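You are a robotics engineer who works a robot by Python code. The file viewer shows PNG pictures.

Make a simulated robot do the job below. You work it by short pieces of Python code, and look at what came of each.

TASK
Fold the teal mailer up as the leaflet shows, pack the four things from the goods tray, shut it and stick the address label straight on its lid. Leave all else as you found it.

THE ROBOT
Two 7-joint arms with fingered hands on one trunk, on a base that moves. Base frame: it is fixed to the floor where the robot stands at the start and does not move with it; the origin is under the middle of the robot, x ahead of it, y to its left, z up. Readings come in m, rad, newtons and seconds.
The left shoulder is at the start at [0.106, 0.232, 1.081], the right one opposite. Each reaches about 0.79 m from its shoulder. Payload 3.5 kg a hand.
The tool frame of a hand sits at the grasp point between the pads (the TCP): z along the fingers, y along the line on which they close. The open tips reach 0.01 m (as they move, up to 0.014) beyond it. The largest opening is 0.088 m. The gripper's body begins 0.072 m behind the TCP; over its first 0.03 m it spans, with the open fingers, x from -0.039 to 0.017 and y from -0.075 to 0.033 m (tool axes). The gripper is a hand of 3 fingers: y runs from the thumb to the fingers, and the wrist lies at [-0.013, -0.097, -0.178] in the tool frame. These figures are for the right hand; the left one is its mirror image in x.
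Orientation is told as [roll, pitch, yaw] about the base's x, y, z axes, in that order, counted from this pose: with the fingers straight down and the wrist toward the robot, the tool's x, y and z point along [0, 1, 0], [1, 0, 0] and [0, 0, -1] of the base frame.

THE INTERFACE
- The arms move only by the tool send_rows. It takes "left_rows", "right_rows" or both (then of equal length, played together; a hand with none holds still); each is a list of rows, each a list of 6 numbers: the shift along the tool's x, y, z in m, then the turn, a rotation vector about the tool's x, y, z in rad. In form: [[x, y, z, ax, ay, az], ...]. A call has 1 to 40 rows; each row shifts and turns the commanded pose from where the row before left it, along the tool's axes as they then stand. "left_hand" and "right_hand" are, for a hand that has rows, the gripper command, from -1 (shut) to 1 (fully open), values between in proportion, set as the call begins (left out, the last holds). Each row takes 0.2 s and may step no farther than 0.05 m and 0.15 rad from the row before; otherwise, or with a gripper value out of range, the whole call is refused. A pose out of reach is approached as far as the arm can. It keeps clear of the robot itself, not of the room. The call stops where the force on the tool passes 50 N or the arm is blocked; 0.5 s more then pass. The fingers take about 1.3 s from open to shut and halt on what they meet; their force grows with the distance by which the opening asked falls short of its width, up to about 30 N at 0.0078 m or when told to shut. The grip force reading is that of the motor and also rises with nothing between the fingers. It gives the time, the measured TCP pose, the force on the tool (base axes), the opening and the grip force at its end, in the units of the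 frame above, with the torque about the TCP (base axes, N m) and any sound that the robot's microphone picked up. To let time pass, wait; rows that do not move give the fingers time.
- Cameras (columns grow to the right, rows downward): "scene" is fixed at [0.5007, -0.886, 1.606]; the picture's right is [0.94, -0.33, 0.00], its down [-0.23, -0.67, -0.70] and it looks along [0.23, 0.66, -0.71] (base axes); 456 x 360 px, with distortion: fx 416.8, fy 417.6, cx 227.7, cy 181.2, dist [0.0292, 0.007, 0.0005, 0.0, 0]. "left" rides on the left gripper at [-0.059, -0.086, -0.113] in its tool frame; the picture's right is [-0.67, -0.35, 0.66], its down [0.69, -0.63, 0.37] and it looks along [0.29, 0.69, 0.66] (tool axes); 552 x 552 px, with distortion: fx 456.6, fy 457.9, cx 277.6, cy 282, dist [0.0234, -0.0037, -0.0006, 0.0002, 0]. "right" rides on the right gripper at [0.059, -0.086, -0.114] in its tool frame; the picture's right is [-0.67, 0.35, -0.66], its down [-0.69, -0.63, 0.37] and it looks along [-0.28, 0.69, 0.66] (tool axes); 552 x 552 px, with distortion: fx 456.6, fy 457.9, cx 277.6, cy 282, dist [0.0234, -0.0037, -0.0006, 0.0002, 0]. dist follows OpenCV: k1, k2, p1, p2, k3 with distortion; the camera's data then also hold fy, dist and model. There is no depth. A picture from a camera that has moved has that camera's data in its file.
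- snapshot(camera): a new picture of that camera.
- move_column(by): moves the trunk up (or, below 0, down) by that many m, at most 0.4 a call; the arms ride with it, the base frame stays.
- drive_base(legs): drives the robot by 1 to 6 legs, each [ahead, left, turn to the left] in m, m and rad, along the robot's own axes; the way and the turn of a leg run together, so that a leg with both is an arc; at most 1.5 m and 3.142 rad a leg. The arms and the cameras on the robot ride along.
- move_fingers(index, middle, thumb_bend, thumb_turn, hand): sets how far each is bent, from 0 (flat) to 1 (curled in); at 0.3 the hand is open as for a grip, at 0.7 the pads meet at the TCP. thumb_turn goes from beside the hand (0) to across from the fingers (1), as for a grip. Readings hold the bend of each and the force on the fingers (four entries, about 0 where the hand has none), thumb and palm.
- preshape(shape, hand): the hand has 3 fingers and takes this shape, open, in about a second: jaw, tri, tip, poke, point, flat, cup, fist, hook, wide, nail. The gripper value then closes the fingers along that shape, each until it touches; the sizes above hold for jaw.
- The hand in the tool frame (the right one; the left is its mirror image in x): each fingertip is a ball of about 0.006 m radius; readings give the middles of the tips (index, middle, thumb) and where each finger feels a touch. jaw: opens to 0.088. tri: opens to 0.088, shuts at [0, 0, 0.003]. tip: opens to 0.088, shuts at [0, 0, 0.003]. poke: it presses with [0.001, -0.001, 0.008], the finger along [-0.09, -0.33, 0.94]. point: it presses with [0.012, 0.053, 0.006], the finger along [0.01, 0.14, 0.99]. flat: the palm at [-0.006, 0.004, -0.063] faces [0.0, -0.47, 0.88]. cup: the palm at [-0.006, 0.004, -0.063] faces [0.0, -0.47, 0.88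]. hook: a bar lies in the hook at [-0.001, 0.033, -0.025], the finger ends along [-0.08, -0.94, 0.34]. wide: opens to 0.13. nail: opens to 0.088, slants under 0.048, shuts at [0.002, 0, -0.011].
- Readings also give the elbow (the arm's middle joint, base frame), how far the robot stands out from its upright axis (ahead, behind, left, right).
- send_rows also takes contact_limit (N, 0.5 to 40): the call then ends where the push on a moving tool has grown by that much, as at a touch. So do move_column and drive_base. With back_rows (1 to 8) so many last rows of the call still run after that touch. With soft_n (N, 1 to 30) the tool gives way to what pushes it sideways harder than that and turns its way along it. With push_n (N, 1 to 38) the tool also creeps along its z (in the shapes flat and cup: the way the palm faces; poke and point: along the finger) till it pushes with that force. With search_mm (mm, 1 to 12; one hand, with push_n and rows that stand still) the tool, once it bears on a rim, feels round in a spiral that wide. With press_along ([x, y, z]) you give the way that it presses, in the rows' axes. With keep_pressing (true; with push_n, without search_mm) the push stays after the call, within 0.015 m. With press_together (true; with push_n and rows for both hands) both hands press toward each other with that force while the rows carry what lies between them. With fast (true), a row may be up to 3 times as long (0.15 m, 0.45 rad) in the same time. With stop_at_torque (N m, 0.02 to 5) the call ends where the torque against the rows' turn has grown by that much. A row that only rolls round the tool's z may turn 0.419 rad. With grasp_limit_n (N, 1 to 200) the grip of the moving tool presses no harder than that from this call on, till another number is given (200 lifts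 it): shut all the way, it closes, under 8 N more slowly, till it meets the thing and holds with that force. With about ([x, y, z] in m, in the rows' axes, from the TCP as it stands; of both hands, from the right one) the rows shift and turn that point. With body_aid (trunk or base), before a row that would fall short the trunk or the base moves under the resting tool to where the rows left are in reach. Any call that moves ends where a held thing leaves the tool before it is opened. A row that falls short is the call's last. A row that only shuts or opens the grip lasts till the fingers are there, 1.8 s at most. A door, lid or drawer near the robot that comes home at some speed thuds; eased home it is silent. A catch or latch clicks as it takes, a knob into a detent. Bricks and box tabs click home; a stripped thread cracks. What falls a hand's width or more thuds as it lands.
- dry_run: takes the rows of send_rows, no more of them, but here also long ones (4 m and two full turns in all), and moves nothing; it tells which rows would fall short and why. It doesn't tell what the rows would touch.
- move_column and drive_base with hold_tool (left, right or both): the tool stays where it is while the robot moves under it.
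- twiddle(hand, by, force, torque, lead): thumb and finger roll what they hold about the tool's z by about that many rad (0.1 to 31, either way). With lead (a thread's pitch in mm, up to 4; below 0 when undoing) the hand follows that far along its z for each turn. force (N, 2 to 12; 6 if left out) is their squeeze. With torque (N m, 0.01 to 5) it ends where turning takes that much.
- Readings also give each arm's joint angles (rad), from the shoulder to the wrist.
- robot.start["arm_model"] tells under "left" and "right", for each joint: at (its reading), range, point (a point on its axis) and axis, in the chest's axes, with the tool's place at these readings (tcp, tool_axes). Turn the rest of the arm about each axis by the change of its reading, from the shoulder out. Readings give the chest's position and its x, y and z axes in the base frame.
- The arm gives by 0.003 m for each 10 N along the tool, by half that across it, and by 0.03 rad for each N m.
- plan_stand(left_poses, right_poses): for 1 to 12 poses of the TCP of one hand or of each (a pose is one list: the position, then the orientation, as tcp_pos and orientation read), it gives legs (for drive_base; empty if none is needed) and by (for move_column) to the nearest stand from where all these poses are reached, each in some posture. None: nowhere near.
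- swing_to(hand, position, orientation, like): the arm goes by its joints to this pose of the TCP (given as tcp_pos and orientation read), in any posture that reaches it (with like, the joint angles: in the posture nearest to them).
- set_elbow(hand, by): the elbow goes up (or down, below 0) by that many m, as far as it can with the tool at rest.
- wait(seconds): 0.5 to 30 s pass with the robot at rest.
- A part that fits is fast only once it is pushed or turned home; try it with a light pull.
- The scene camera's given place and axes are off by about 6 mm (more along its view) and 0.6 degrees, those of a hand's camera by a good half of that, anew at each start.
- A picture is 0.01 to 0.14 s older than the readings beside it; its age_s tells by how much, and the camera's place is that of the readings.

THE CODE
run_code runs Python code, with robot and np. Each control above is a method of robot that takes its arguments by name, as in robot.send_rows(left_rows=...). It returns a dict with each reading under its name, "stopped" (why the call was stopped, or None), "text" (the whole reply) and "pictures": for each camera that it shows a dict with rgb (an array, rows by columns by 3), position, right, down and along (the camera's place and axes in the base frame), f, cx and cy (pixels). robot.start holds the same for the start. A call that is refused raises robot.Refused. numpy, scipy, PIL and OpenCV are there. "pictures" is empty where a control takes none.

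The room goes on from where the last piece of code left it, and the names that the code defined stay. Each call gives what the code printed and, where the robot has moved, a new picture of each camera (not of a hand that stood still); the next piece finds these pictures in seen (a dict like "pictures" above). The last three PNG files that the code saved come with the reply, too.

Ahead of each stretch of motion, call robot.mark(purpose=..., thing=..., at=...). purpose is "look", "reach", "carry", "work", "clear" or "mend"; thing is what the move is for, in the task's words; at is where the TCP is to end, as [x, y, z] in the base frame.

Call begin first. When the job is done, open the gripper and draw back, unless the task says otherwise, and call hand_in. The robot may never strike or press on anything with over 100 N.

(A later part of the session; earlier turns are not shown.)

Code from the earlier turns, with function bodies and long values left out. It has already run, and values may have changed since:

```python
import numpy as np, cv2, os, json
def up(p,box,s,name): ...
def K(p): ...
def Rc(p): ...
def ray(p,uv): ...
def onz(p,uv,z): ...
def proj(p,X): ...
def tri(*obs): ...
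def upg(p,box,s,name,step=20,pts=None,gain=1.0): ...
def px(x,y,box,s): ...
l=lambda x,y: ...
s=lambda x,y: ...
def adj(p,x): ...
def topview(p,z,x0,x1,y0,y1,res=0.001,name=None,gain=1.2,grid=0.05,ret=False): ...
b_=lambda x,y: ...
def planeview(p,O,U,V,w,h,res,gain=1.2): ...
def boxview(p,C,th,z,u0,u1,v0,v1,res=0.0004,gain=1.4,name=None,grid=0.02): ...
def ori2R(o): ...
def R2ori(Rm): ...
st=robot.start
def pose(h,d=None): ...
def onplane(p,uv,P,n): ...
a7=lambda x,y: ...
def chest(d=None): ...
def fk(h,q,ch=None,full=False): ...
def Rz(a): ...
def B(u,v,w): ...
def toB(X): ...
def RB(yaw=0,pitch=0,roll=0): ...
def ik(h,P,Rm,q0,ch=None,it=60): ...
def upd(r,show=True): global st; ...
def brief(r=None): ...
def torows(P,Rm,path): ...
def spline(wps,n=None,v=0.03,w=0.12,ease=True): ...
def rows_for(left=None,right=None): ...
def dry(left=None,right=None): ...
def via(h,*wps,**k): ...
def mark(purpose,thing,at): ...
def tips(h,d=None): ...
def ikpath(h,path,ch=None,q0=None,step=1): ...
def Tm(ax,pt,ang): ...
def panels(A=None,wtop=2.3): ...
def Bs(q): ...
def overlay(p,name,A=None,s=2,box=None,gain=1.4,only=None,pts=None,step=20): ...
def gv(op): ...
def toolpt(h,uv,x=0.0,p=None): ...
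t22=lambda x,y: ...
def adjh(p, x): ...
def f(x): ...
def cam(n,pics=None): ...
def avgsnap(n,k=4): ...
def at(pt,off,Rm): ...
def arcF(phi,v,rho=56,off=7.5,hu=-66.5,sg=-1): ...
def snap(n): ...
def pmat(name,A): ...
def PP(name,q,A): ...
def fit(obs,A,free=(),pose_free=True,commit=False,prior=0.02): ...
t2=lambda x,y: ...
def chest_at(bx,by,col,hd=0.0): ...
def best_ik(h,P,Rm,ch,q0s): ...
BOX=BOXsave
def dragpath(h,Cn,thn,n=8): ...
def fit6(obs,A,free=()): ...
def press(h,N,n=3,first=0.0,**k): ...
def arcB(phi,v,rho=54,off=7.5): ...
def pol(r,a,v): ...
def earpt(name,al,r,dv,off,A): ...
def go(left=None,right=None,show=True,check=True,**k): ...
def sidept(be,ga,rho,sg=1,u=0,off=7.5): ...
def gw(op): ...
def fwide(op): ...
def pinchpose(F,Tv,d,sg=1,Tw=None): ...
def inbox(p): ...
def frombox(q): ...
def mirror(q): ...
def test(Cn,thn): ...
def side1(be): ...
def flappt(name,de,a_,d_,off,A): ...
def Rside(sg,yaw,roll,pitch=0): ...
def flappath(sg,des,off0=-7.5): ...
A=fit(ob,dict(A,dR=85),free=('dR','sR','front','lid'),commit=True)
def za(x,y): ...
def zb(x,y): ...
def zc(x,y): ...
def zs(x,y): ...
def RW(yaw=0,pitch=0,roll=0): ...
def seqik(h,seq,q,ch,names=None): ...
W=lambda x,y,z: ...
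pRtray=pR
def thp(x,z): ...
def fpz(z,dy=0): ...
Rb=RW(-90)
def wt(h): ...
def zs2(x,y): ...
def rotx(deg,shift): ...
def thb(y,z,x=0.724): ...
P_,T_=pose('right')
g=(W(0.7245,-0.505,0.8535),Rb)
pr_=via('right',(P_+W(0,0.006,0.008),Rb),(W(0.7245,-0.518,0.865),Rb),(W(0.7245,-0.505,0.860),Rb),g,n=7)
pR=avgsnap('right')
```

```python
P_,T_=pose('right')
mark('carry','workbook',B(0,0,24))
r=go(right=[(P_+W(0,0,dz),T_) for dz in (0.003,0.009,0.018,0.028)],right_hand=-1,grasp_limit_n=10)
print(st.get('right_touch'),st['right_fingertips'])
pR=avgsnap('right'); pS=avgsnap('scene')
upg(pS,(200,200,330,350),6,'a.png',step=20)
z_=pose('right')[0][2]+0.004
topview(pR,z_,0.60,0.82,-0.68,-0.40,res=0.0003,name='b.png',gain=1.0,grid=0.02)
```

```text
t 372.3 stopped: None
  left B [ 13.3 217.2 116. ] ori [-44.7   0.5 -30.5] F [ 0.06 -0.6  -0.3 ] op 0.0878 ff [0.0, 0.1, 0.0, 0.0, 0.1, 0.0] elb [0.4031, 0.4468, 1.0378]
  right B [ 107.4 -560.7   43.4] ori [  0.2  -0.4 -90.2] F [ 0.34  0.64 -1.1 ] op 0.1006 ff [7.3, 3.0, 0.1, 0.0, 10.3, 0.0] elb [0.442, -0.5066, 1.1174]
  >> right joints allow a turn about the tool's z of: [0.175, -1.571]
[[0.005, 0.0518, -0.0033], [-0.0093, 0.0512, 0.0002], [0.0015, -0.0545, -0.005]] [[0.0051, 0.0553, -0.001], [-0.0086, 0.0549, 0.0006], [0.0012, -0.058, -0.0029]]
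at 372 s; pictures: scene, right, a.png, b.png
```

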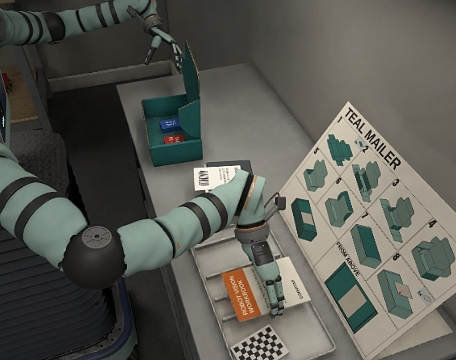

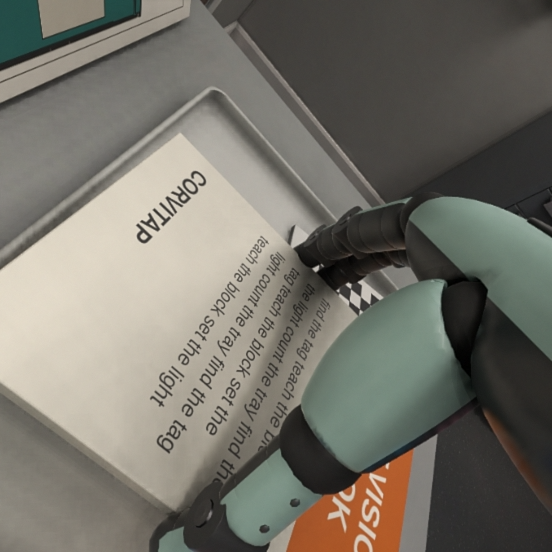

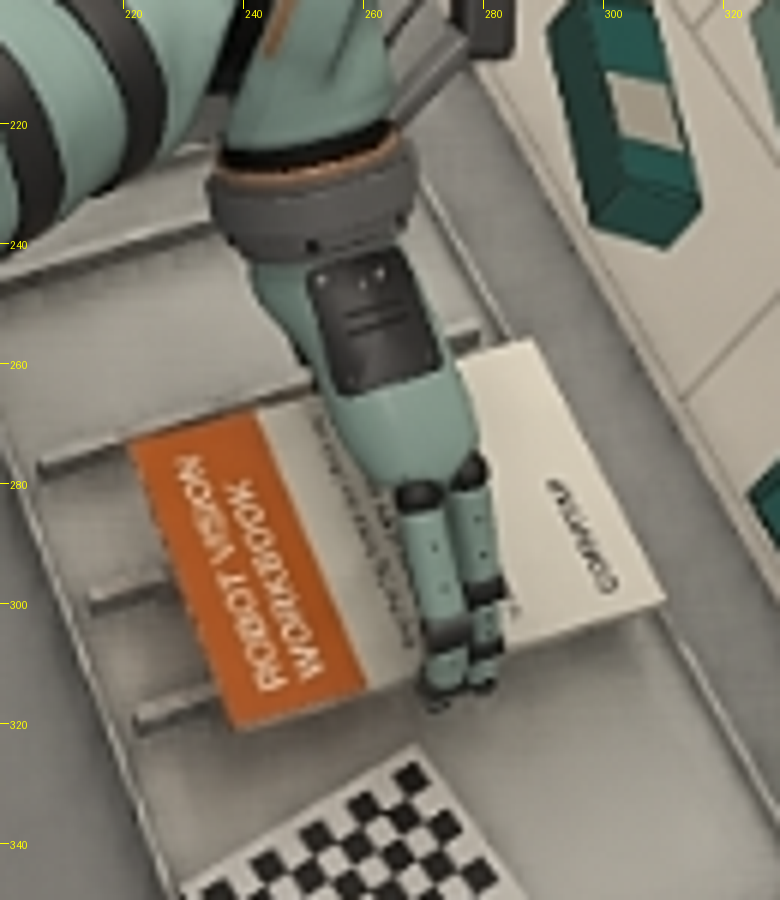

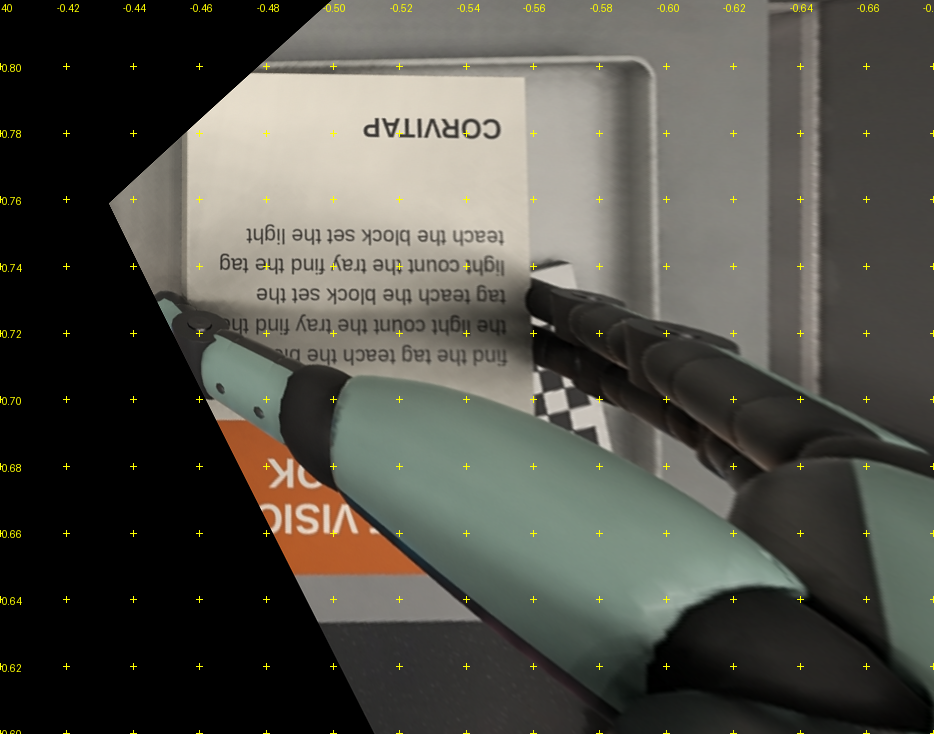

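```python
P_,T_=pose('right')
hov=(B(-4,0,84),RB(0))
pr_=via('right',(W(0.70,-0.47,0.935),RW(-84)),(W(0.63,-0.31,0.955),RW(-48)),(W(0.60,-0.14,0.95),RW(-16)),(W(0.60,-0.02,0.94),RW(-7)),(B(-45,-6,92),RB(0)),hov,v=0.04,w=0.11)
print(len(pr_))
r=go(right=pr_); print(st.get('right_touch'),st['right_fingertips'])
pR=avgsnap('right'); pL=avgsnap('left'); pS=avgsnap('scene')
overlay(pR,'b.png',A,s=2,gain=1.5,step=40,only=['front','sL','rL','rR','back','base','lid','dL','dR'])
overlay(pL,'a.png',A,s=2,gain=1.8,step=40,only=['front','sL','rL','rR','back','base','lid','dL','dR'])
overlay(pS,'c.png',A,s=8,box=(125,60,225,175),gain=1.3,only=['front','sR','sL','back','lid','dL','dR','tuck'])
```

```text
25
t 377.8 stopped: None
  left B [ 12.  219.6 115.7] ori [-44.7   0.5 -30.5] F [ 0.37  0.34 -0.1 ] op 0.0878 ff [0.1, 0.1, 0.0, 0.0, 0.2, 0.0] elb [0.4031, 0.4468, 1.0378]
  right B [-6.2  4.8 83.8] ori [ 0.   0.2 -5.2] F [-0.34  0.37 -0.8 ] op 0.1006 ff [6.4, 3.0, 0.1, 0.1, 9.4, 0.0] elb [0.558, -0.2266, 1.0806]
  >> right joints allow a turn about the tool's z of: [0.349, -2.967]
[[0.0054, 0.0517, -0.0023], [-0.0085, 0.0511, -0.0004], [0.0016, -0.0532, -0.004]] [[0.0051, 0.0553, -0.001], [-0.0086, 0.0549, 0.0006], [0.0012, -0.058, -0.0029]]
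at 378 s; pictures: scene, right, b.png, a.png, c.png
```

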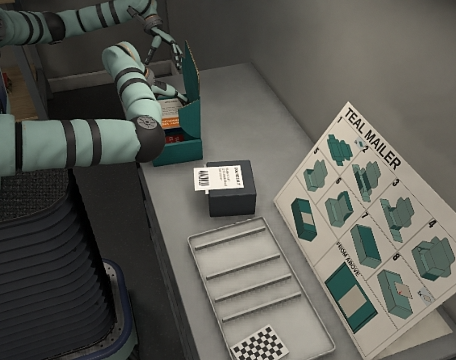

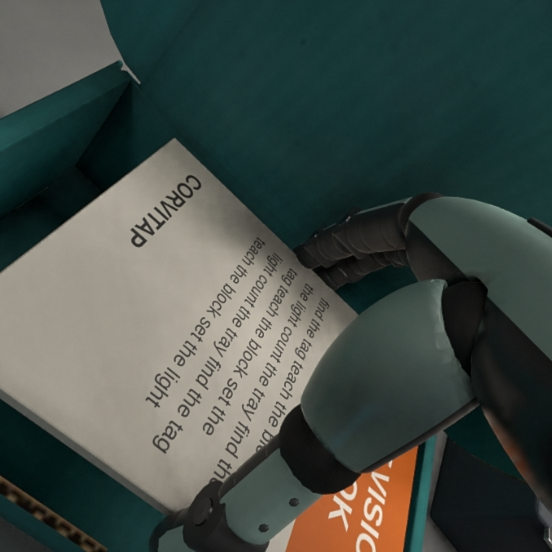

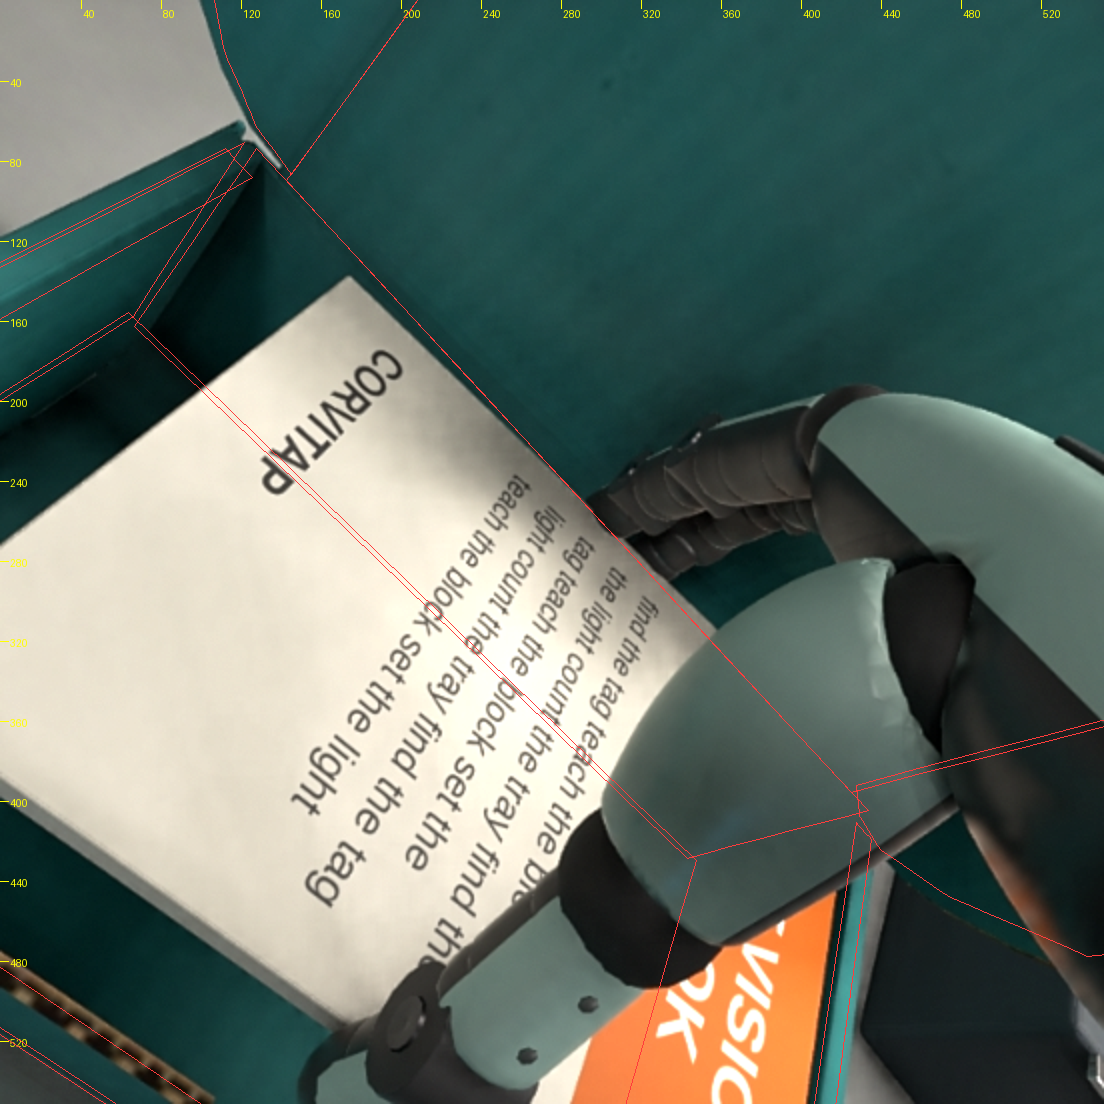

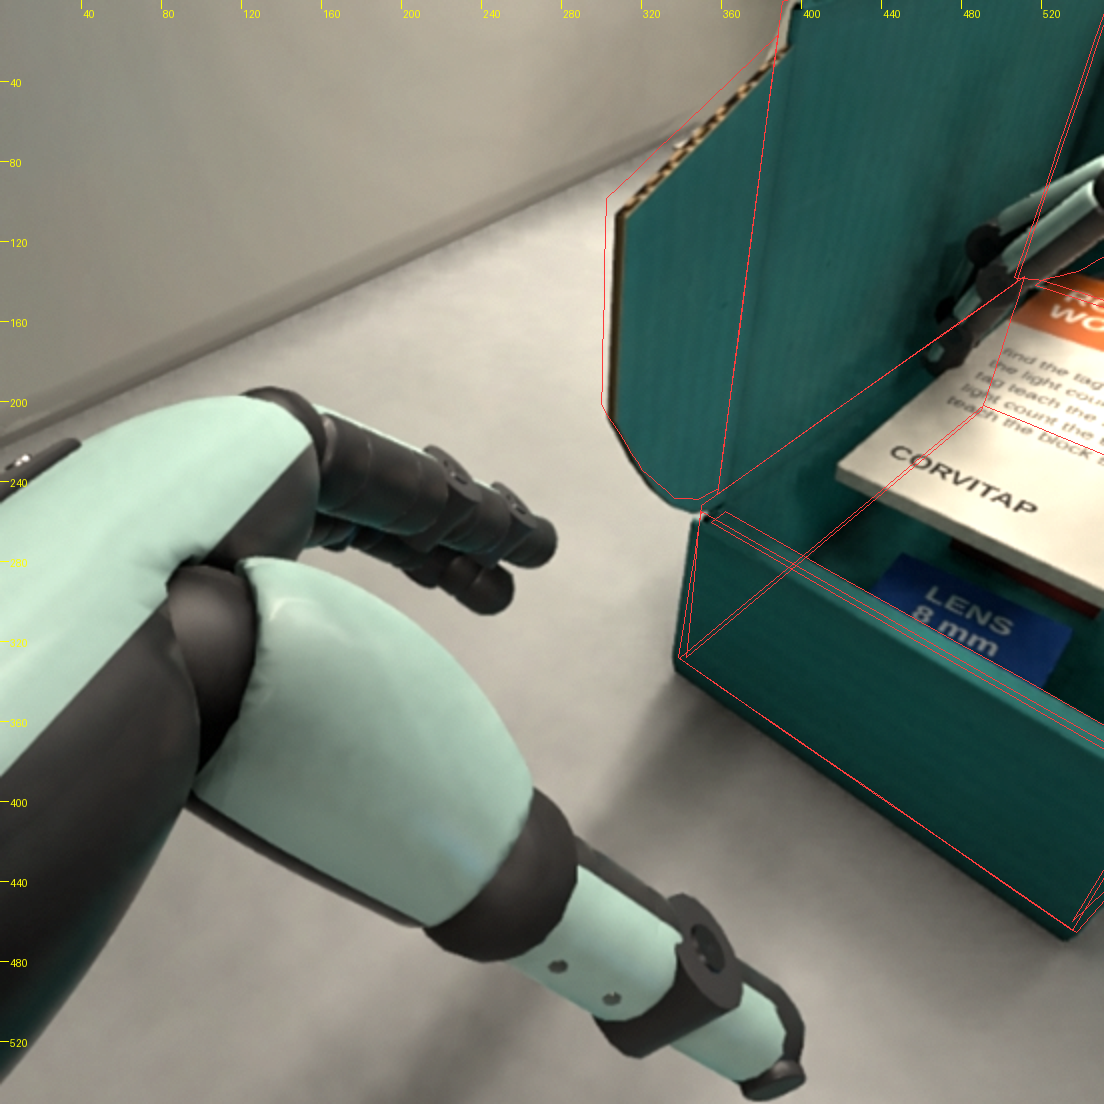

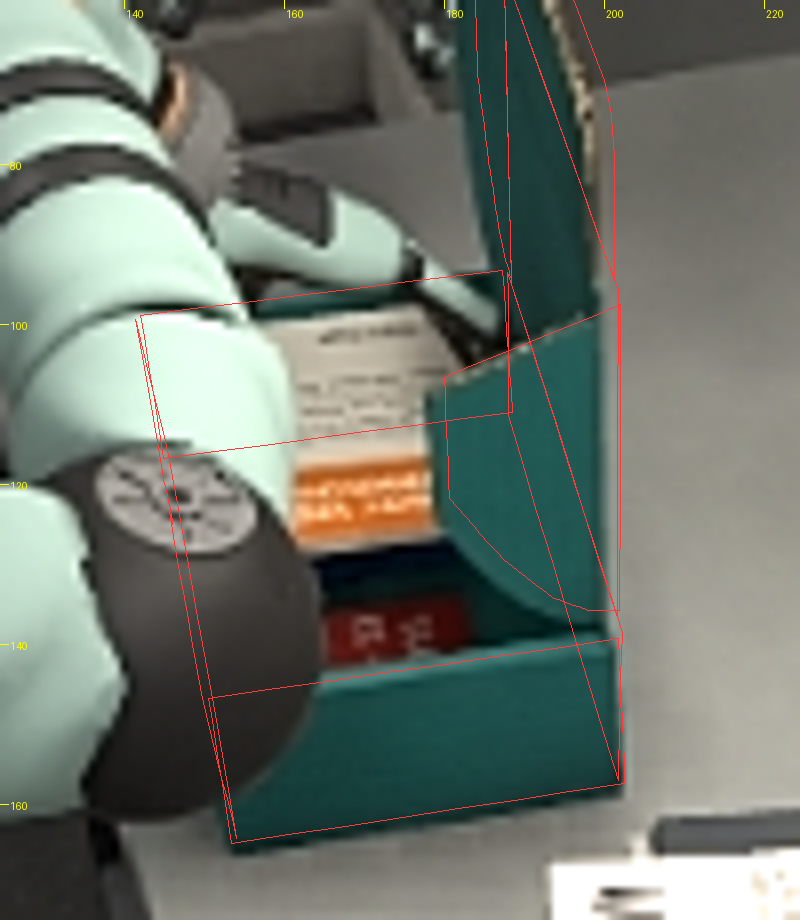

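```python
ob=[(pR,'sL',(67.5,177,0),t2(238,122)),(pR,'front',((-131,10,2.6),(-131,109,2.6)),t2(0,950)),(pR,'front',((-131,10,2.6),(-131,109,2.6)),t2(212,1096)),
    (pR,'sR',((-67.5,-177,0),(67.5,-177,0)),t2(873,872)),(pR,'sR',((-67.5,-177,0),(67.5,-177,0)),t2(847,1098)),(pR,'lid',(131,101.5),t2(281,167)),
    (pL,'sL',(67.5,112.5,0),t2(674,667)),(pL,'sL',(-67.5,112.5,0),t2(1070,940)),(pL,'sL',(67.5,177,0),t2(693,521)),(pL,'dL',(233,157,1.3),t2(618,213)),(pL,'dL',(187,157,1.3),t2(608,418)),(pL,'dL',(252,101.5,1.3),t2(787,48))]
A=fit(ob,A,free=('front','back','lid','dL'),commit=True)
print(BOX, toB(st['right_tcp_pos']), tips('right'))
for w in (24,45,66): print(w,PP('front',(-66.5-w,0,2.6),A)[0],PP('back',(66.5+w,0,2.6),A)[0])
```

```text
shift [1.84 1.13 0.68] {'front': np.float64(86.0), 'back': np.float64(85.6), 'lid': np.float64(5.5), 'dL': np.float64(4.2)} res [-4.6  0.9  0.7 -0.7  1.9  2.4  1.1  1.3 -2.3 -1.5  0.6 -0.7 -0.9 -1.8  1.9 -1.1 -1.1 -1.6  0.5 -3.7]
{'C': array([0.6743, 0.0609, 0.8402]), 'th': np.float64(-0.08480376647377373)} [-7.8589  3.5847 83.8   ] [[ 47.4752   8.342   84.5788]
 [ 46.9839  -5.3553  82.9804]
 [-65.8383   5.144   86.932 ]]
24 -66.88222833326928 67.06463535491234
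45 -68.35139100931772 68.69276742897246
66 -69.82055368536618 70.32089950303256
at 378 s; pictures: none, as the robot has not moved
```

```python
r=go(right=[(B(-1,1,80),RB(0)),(B(1.5,0,76),RB(0))],show=False); print(toB(st['right_tcp_pos']),st['right_force'])
r=go(right=[(B(1.5,0,w),RB(0)) for w in (66,52,38,28,20)],contact_limit=3)
print(tips('right'),st.get('right_touch'))
```

```text
[ 0.5209 -1.7246 75.8   ] [-0.8, 0.5, -0.7]
t 381.5 stopped: stopped in row 5 (right hand): the force on the tool changed by as much as was asked; the commanded pose now lies on the row's line, as far along as the tool got
  left B [ 12.6 217.9 115.9] ori [-44.7   0.5 -30.5] F [0.2  0.02 0.2 ] op 0.0878 ff [0.0, 0.1, 0.0, 0.1, 0.0, 0.0] elb [0.4031, 0.4468, 1.0378]
  right B [ 1.4  1.4 20.8] ori [-0.1  0.1 -5.4] F [ 0.03 -0.3   0.9 ] op 0.1018 ff [7.3, 4.3, 0.0, 0.0, 11.2, 0.0] elb [0.549, -0.2305, 1.0512]
  >> right joints allow a turn about the tool's z of: [0.698, -2.618] | stopped in row 5 (right hand): the force on the tool changed by as much as was asked; the commanded pose now lies on the row's line, as far along as the tool got
[[ 57.7112   6.0413  22.1822]
 [ 57.2849  -7.5559  21.5964]
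 [-55.5299   1.6843  24.214 ]] [[0.0053, 0.0521, -0.0038], [-0.0085, 0.0512, -0.0003], [0.0002, -0.0525, -0.0047]]
at 382 s; pictures: scene, right
```

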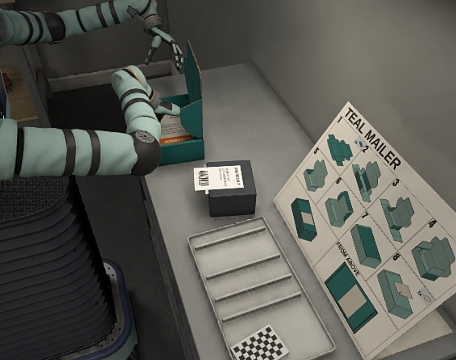

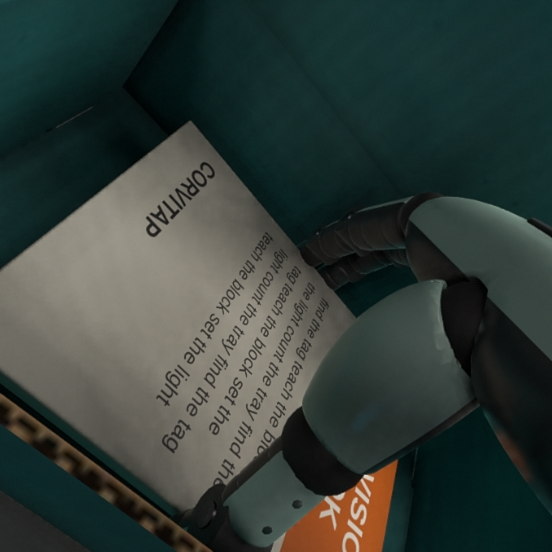

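```python
P_,T_=pose('right')
mark('clear','workbook',B(-10,0,95))
r=go(right=[(P_,T_)]*2+[(P_+W(0,0,dz),T_) for dz in (0.003,0.010,0.024,0.045)],right_hand=gw(0.107),grasp_limit_n=200)
print(tips('right'),st.get('right_touch'))
```

```text
t 384.2 stopped: None
  left B [ 12.3 218.2 116. ] ori [-44.7   0.5 -30.5] F [-0.42  0.27  0.  ] op 0.0878 ff [0.1, 0.0, 0.1, 0.1, 0.0, 0.1] elb [0.4031, 0.4468, 1.0378]
  right B [-0.8 -1.9 66.9] ori [-0.1  0.2 -5.4] F [-1.04  0.41  0.3 ] op 0.1074 ff [0.0, 0.9, 0.0, 0.0, 0.0, 0.0] elb [0.5551, -0.2303, 1.0718]
  >> right joints allow a turn about the tool's z of: [0.524, -2.967]
[[ 58.4924   3.0244  70.2169]
 [ 57.8549 -11.372   68.5328]
 [-60.0475  -1.0848  71.3776]] [None, [-0.009, 0.0694, -0.0152], None]
at 384 s; pictures: scene, right
```

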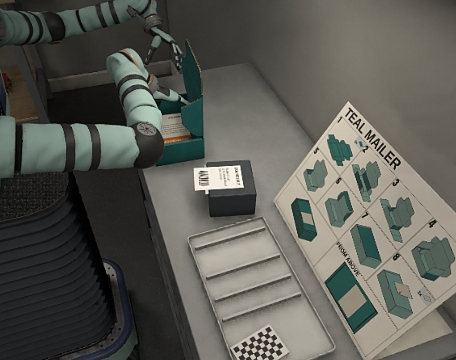

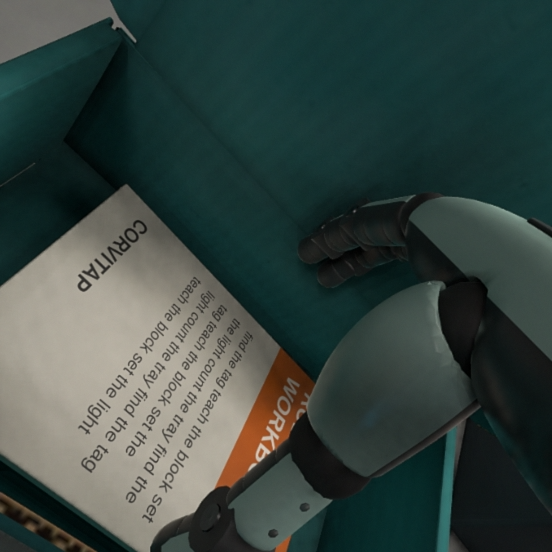

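```python
P_,T_=pose('right')
pS=avgsnap('scene',6)
Rc_=RW(-77); F82=np.array([-0.002,0.047,0.002])
hov=(W(0.700,-0.637,0.868)-Rc_@F82,Rc_)
pr_=via('right',(B(-14,-2,88),T_),(B(-45,-20,100),RB(0)),(W(0.605,-0.08,0.955),RW(-12)),(W(0.615,-0.25,0.96),RW(-32)),(W(0.665,-0.50,0.935),RW(-68)),(hov[0]+W(0,0.004,0.02),hov[1]),hov,v=0.05,w=0.14)
print(len(pr_))
mark('reach','checkerboard card',hov[0])
r=go(right=pr_,right_hand=gw(0.082))
pR=avgsnap('right'); print(wt('right'))
topview(pR,0.8468,0.60,0.78,-0.68,-0.50,res=0.0002,name='b.png',gain=1.0,grid=0.02)
```

```text
20
t 389.3 stopped: None
  left B [ 13.4 215.9 114.5] ori [-44.7   0.5 -30.5] F [ 0.1   0.01 -1.1 ] op 0.0878 ff [0.1, 0.0, 0.1, 0.0, 0.1, 0.0] elb [0.4016, 0.4497, 1.0364]
  right B [  79.  -648.6   29.1] ori [  0.    0.2 -76.8] F [-0.04  0.5   0.3 ] op 0.0805 ff [0.0, 0.0, 0.1, 0.0, 0.0, 0.0] elb [0.3914, -0.5379, 1.1456]
  >> right joints allow a turn about the tool's z of: [0.873, -1.047]
[[ 0.7139 -0.6357  0.8672]
 [ 0.6999 -0.6396  0.8665]
 [ 0.6875 -0.5453  0.8671]]
at 389 s; pictures: scene, right, b.png
```

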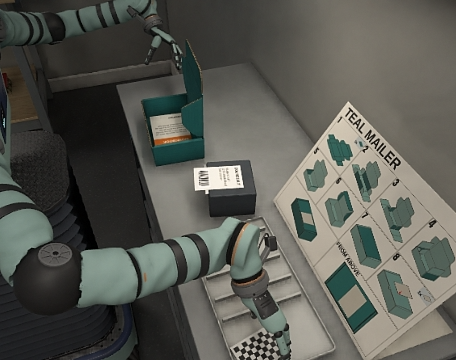

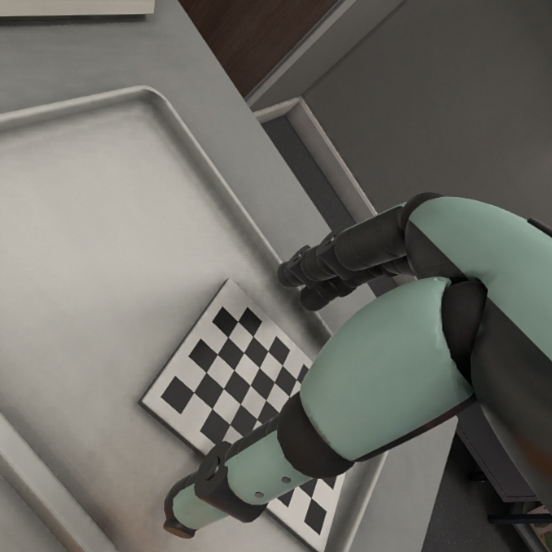

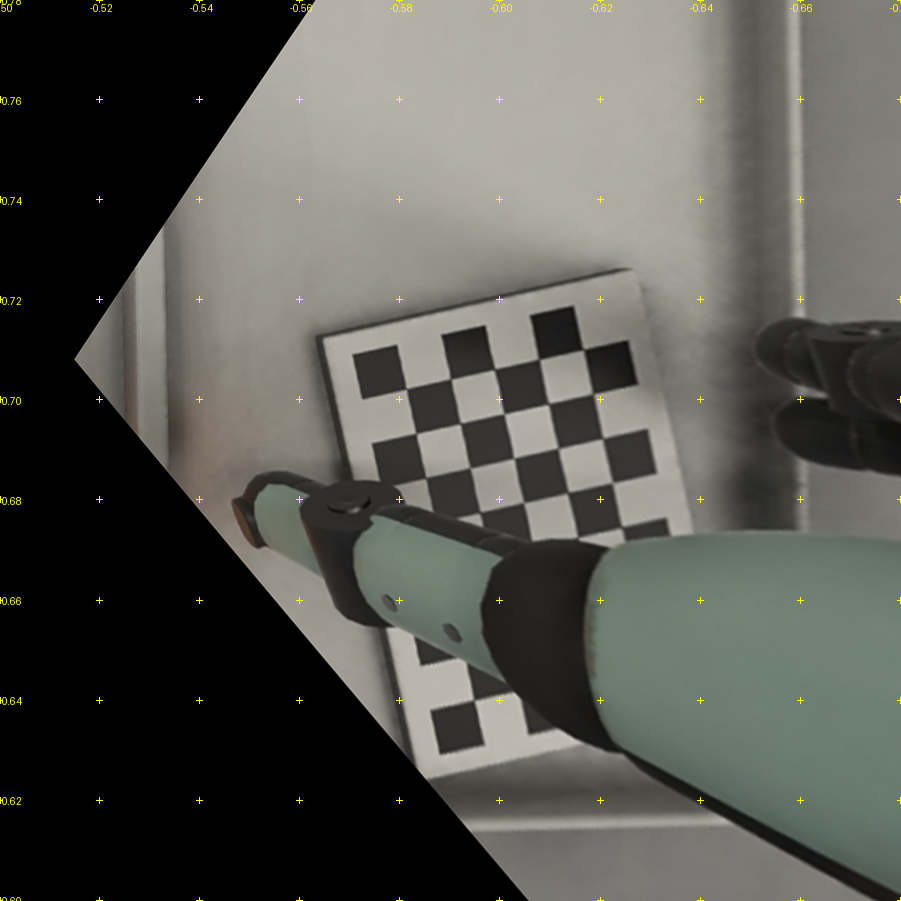

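```python
P_,T_=pose('right'); yv=T_[:,1]
pr_=[(P_+W(0,0,-0.008),T_),(P_+W(0,0,-0.0155),T_),(P_+W(0,0,-0.0155)-0.004*yv,T_),(P_+W(0,0,-0.0155)-0.009*yv,T_),(P_+W(0,0,-0.0155)-0.006*yv,T_)]
r=go(right=pr_,show=False); print(wt('right'),st['right_force'],st.get('right_touch'))
r=upd(robot.send_rows(right_rows=[[0,0,0.003,0,0,0],[0]*6,[0]*6],push_n=8))
print(wt('right'),st.get('right_touch'),st['right_fingertips'])
pR=avgsnap('right')
topview(pR,0.8468,0.60,0.78,-0.68,-0.50,res=0.0002,name='b.png',gain=1.0,grid=0.02)
```

```text
[[ 0.7108 -0.6268  0.8514]
 [ 0.6969 -0.6307  0.8507]
 [ 0.6841 -0.5377  0.8517]] [0.5, -0.9, 2.4] [None, [-0.0074, 0.0498, 0.0099], [0.0038, -0.054, 0.0063]]
t 391.6 stopped: None
  left B [ 12.6 216.  114.7] ori [-44.7   0.5 -30.5] F [-0.04  0.5   0.2 ] op 0.0878 ff [0.0, 0.0, 0.1, 0.0, 0.0, 0.0] elb [0.4016, 0.4497, 1.0364]
  right B [  75.  -639.9   11.9] ori [  0.   -0.5 -76.7] F [-0.15 -0.61  6.7 ] op 0.0813 ff [0.0, 6.7, 0.1, 0.1, 0.8, 0.0] elb [0.3933, -0.5364, 1.1357]
  >> right joints allow a turn about the tool's z of: [0.873, -1.047]
[[ 0.7108 -0.6267  0.8505]
 [ 0.6969 -0.6324  0.8489]
 [ 0.6839 -0.5376  0.85  ]] [None, [-0.0074, 0.0495, 0.0094], [0.0022, -0.0508, 0.0069]] [[0.0054, 0.0461, 0.002], [-0.0094, 0.0484, 0.0036], [-0.0002, -0.0468, 0.0017]]
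at 392 s; pictures: scene, right, b.png
```

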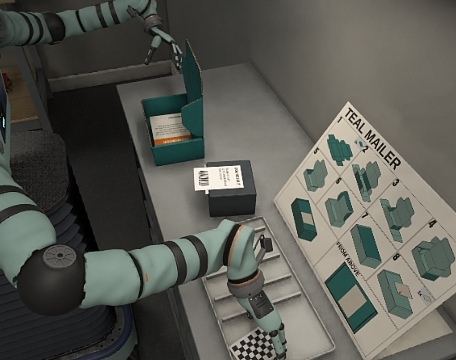

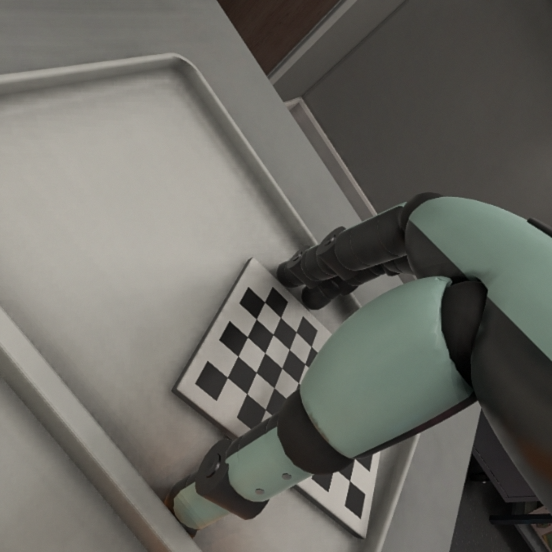

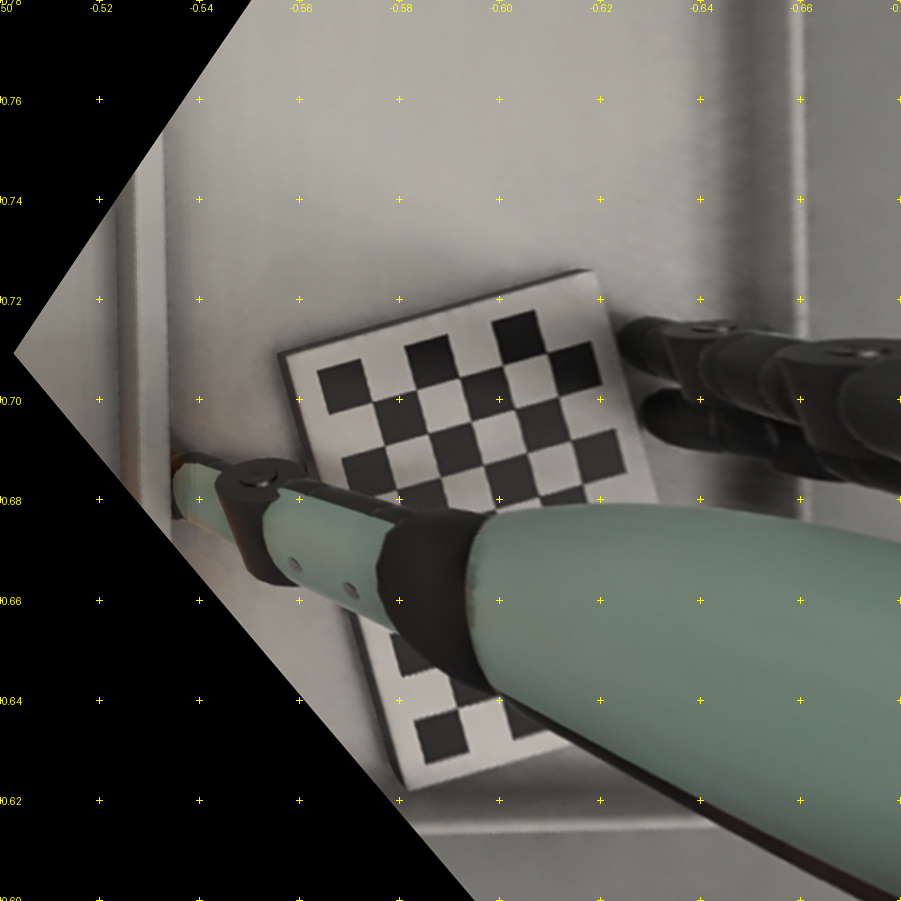

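```python
r=upd(robot.send_rows(right_rows=[[0,0.002,0,-0.008,0,0],[0,0.002,0,0,0,0]]+[[0]*6]*5,push_n=11,right_hand=gw(0.05),grasp_limit_n=12))
print(wt('right'),st.get('right_touch'),st['right_fingertips'],st['right_grip_force'])
pR=avgsnap('right'); upg(pR,(120,200,420,552),3,'a.png',step=40,gain=1.3)
```

```text
t 393.2 stopped: None
  left B [ 12.2 216.4 114.7] ori [-44.7   0.4 -30.5] F [-0.36 -0.53  0.5 ] op 0.0878 ff [0.0, 0.0, 0.0, 0.0, 0.1, 0.1] elb [0.4016, 0.4497, 1.0364]
  right B [  76.2 -641.8   12.6] ori [  0.1  -0.5 -76.7] F [ 0.23 -0.38 10.5 ] op 0.0577 ff [3.4, 3.9, 0.1, 0.1, 8.7, 0.1] elb [0.3936, -0.5386, 1.1348]
  >> right joints allow a turn about the tool's z of: [0.873, -1.047]
[[ 0.7092 -0.6183  0.8497]
 [ 0.6958 -0.6223  0.8499]
 [ 0.6871 -0.5494  0.8497]] [[0.0058, 0.0335, 0.0068], [-0.0087, 0.0354, 0.0079], [0.0022, -0.0383, 0.0066]] [[0.0053, 0.0354, 0.0034], [-0.0087, 0.0361, 0.0032], [-0.0003, -0.0368, 0.0028]] 5.0
at 393 s; pictures: scene, right, a.png
```

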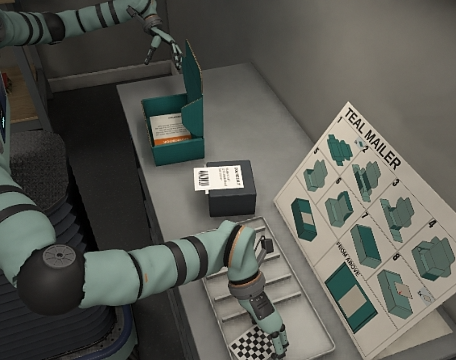

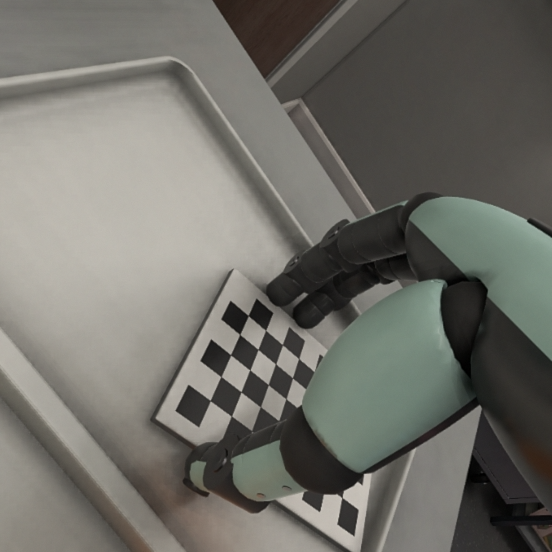

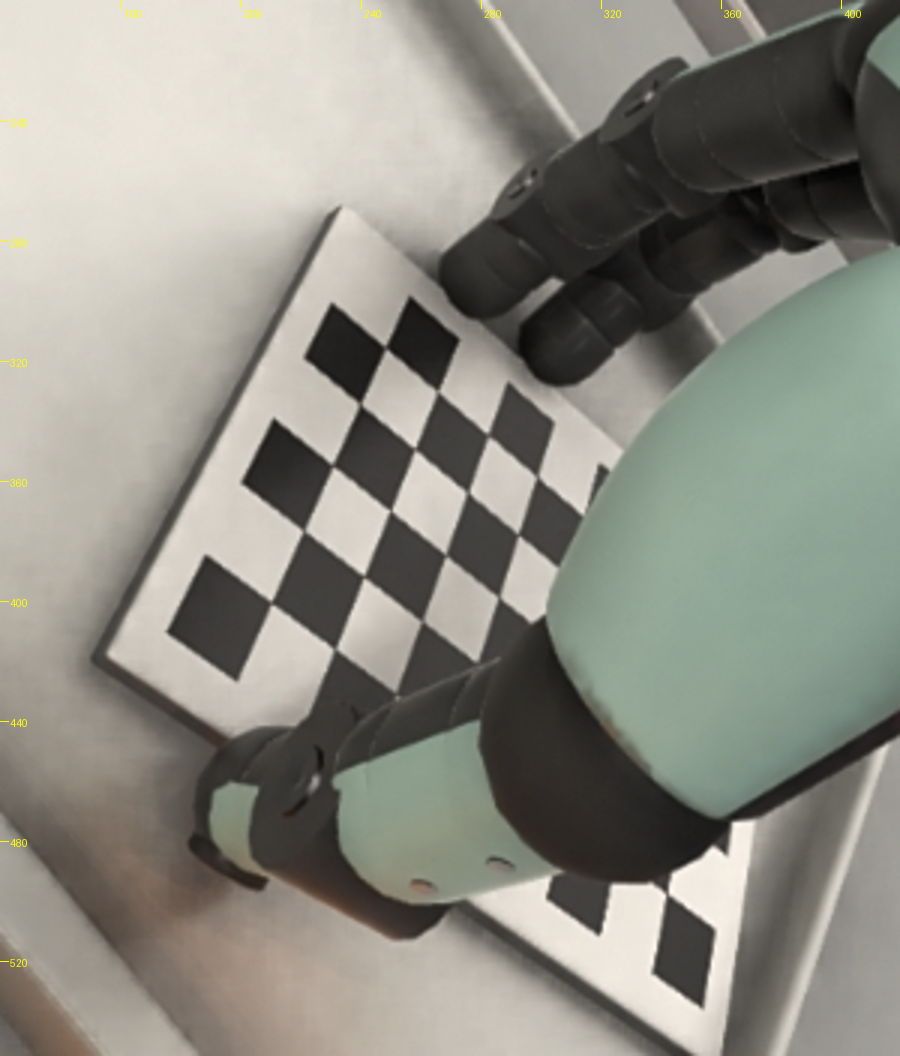

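```python
P_,T_=pose('right')
mark('carry','checkerboard card',B(0,0,36))
r=go(right=[(P_+W(0,0,dz),T_) for dz in (0.001,0.003,0.006,0.011)],right_hand=-1,grasp_limit_n=6)
print(wt('right'),st.get('right_touch'),st['right_fingertips'],st['right_grip_force'])
pR=avgsnap('right'); upg(pR,(120,200,420,552),3,'a.png',step=40,gain=1.3)
```

```text
t 394.8 stopped: stopped in row 4 (right hand): the held thing left the tool; the commanded pose is now the measured one
  left B [ 12.4 215.8 115.7] ori [-44.7   0.5 -30.5] F [0.58 0.25 0.  ] op 0.0878 ff [0.0, 0.1, 0.1, 0.1, 0.1, 0.0] elb [0.4016, 0.4497, 1.0364]
  right B [  76.7 -644.4   20. ] ori [  0.   -0.5 -76.7] F [-0.13  0.39  0.1 ] op 0.0349 ff [0.0, 0.1, 0.0, 0.0, 0.0, 0.0] elb [0.3904, -0.539, 1.1362]
  >> right joints allow a turn about the tool's z of: [0.873, -1.047] | stopped in row 4 (right hand): the held thing left the tool; the commanded pose is now the measured one
[[ 0.7063 -0.6083  0.857 ]
 [ 0.6931 -0.6139  0.8571]
 [ 0.6908 -0.5659  0.8573]] None [[0.0051, 0.0224, 0.0034], [-0.0091, 0.0247, 0.0033], [-0.0002, -0.0225, 0.0027]] 0.0
at 395 s; pictures: scene, right, a.png
```

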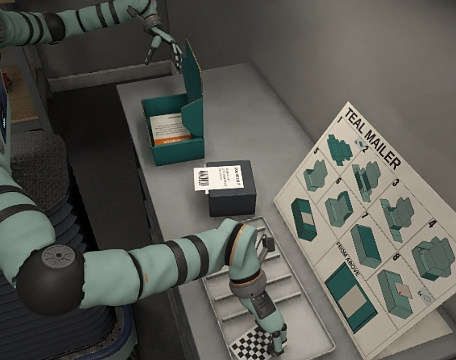

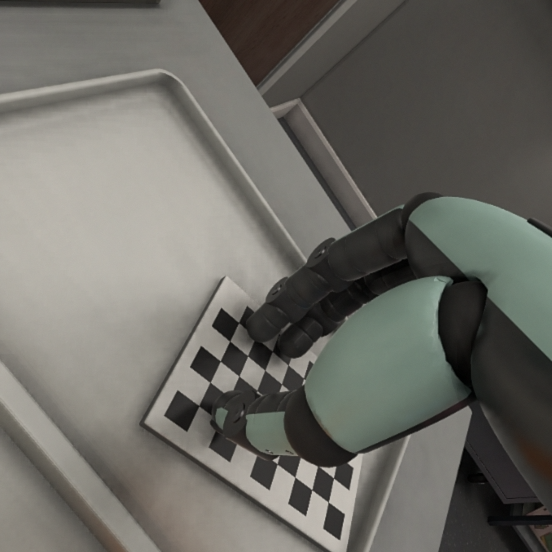

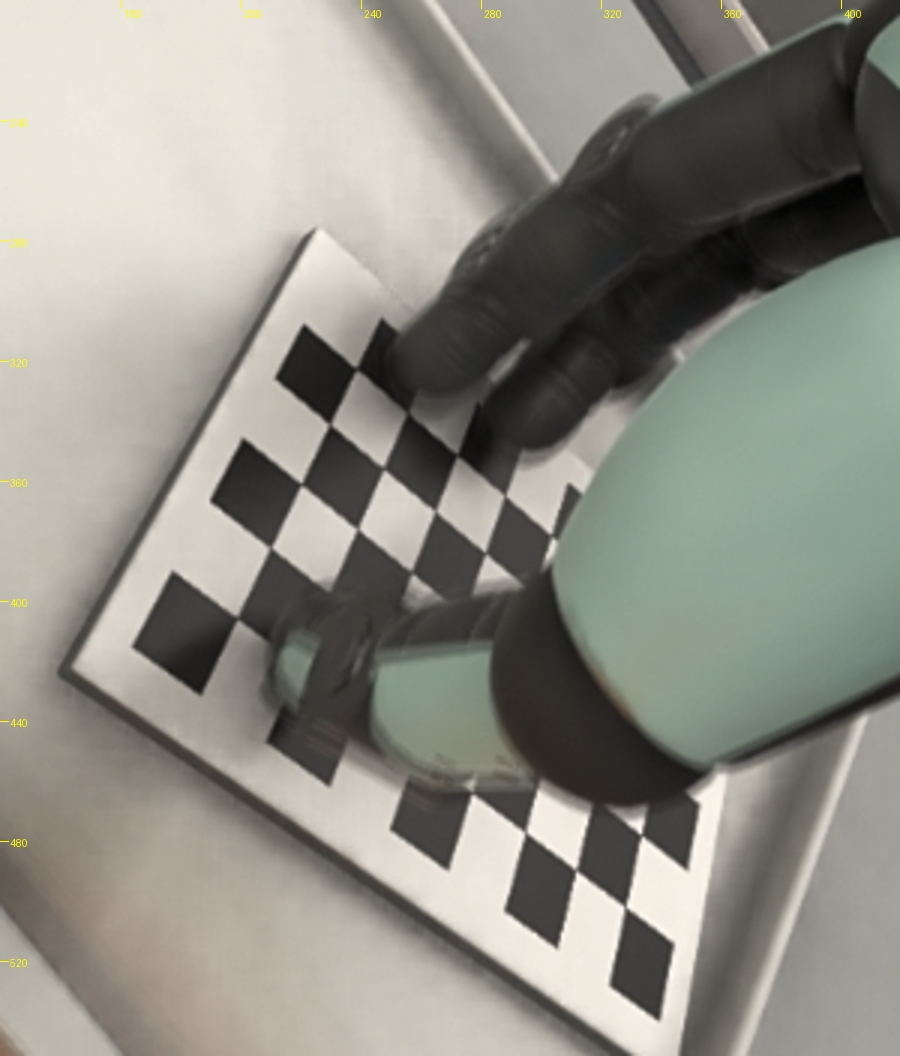

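```python
pR=avgsnap('right',6)
topview(pR,0.8463,0.58,0.78,-0.68,-0.50,res=0.0002,name='b.png',gain=1.1,grid=0.02)
upg(pRtray,(10,360,130,500),7,'a.png',step=20,gain=1.1)
print(st['right_opening'],wt('right'))
```

```text
0.0349 [[ 0.7063 -0.6083  0.857 ]
 [ 0.6931 -0.6139  0.8571]
 [ 0.6908 -0.5659  0.8573]]
at 396 s; pictures: b.png, a.png
```

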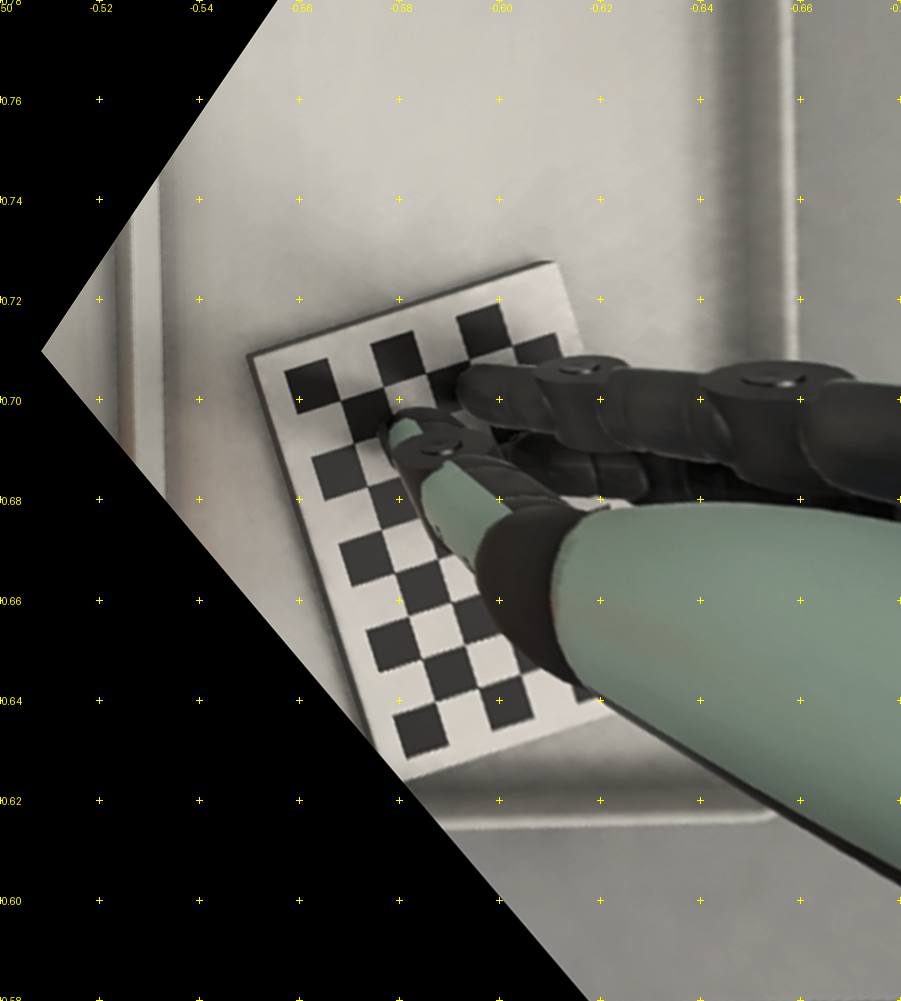

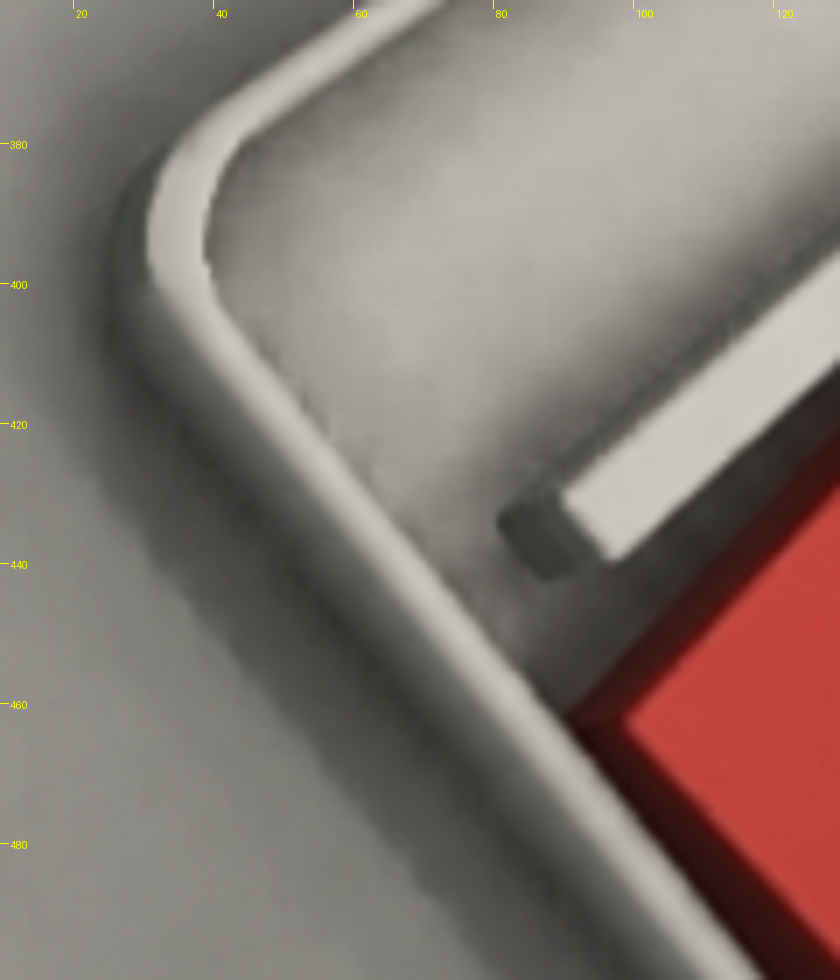

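```python
P_,T_=pose('right')
Rl_=RW(17); e_=Rl_[:,1]
cc=W(0.6753,-0.5945,0)
TH104=np.array([0,-0.0582,-0.003])
t_=(cc-0.030*e_+W(0,0,0.857)-Rl_@TH104,Rl_)
mark('mend','checkerboard card',t_[0])
r=go(right=via('right',(P_+W(0,0,0.012),RW(-62)),(t_[0]+W(0,0,0.014),RW(2)),t_,w=0.15,n=14),right_hand=gw(0.104),grasp_limit_n=200,show=False)
print(wt('right'),st['right_fingertips'])
r=upd(robot.send_rows(right_rows=[[0,0,0.004,0,0,0],[0]*6,[0,0.005,0,0,0,0],[0,0.007,0,0,0,0],[0,0.007,0,0,0,0],[0,0.005,0,0,0,0]],push_n=2.5))
print(wt('right'),st.get('right_touch'),st['right_fingertips'])
pR=avgsnap('right')
topview(pR,0.8463,0.58,0.80,-0.68,-0.50,res=0.0002,name='b.png',gain=1.1,grid=0.02)
```

```text
[[ 0.755  -0.567   0.8537]
 [ 0.7632 -0.5793  0.855 ]
 [ 0.6487 -0.6038  0.8564]] [[0.0042, 0.054, -0.0004], [-0.0099, 0.0582, -0.0017], [-0.0001, -0.0585, -0.0031]]
t 400.9 stopped: None
  left B [ 12.1 215.8 115.6] ori [-44.6   0.5 -30.5] F [0.66 0.46 0.3 ] op 0.0878 ff [0.0, 0.0, 0.1, 0.0, 0.0, 0.0] elb [0.4016, 0.4497, 1.0364]
  right B [ 106.1 -634.2    8.5] ori [ 0.2  0.3 16.7] F [-1.28 -0.31  3.4 ] op 0.105 ff [0.0, 0.7, 0.0, 0.1, 3.0, 0.0] elb [0.3677, -0.5452, 1.1122]
  >> right joints allow a turn about the tool's z of: [0.349, -0.524]
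[[ 0.7801 -0.5582  0.8505]
 [ 0.7844 -0.5716  0.8493]
 [ 0.6696 -0.5974  0.8532]] [None, [-0.0078, 0.0606, 0.0047], [0.0, -0.0595, 0.0008]] [[0.0054, 0.0578, -0.0021], [-0.0087, 0.058, -0.0009], [-0.0003, -0.0593, -0.0042]]
at 401 s; pictures: scene, right, b.png
```

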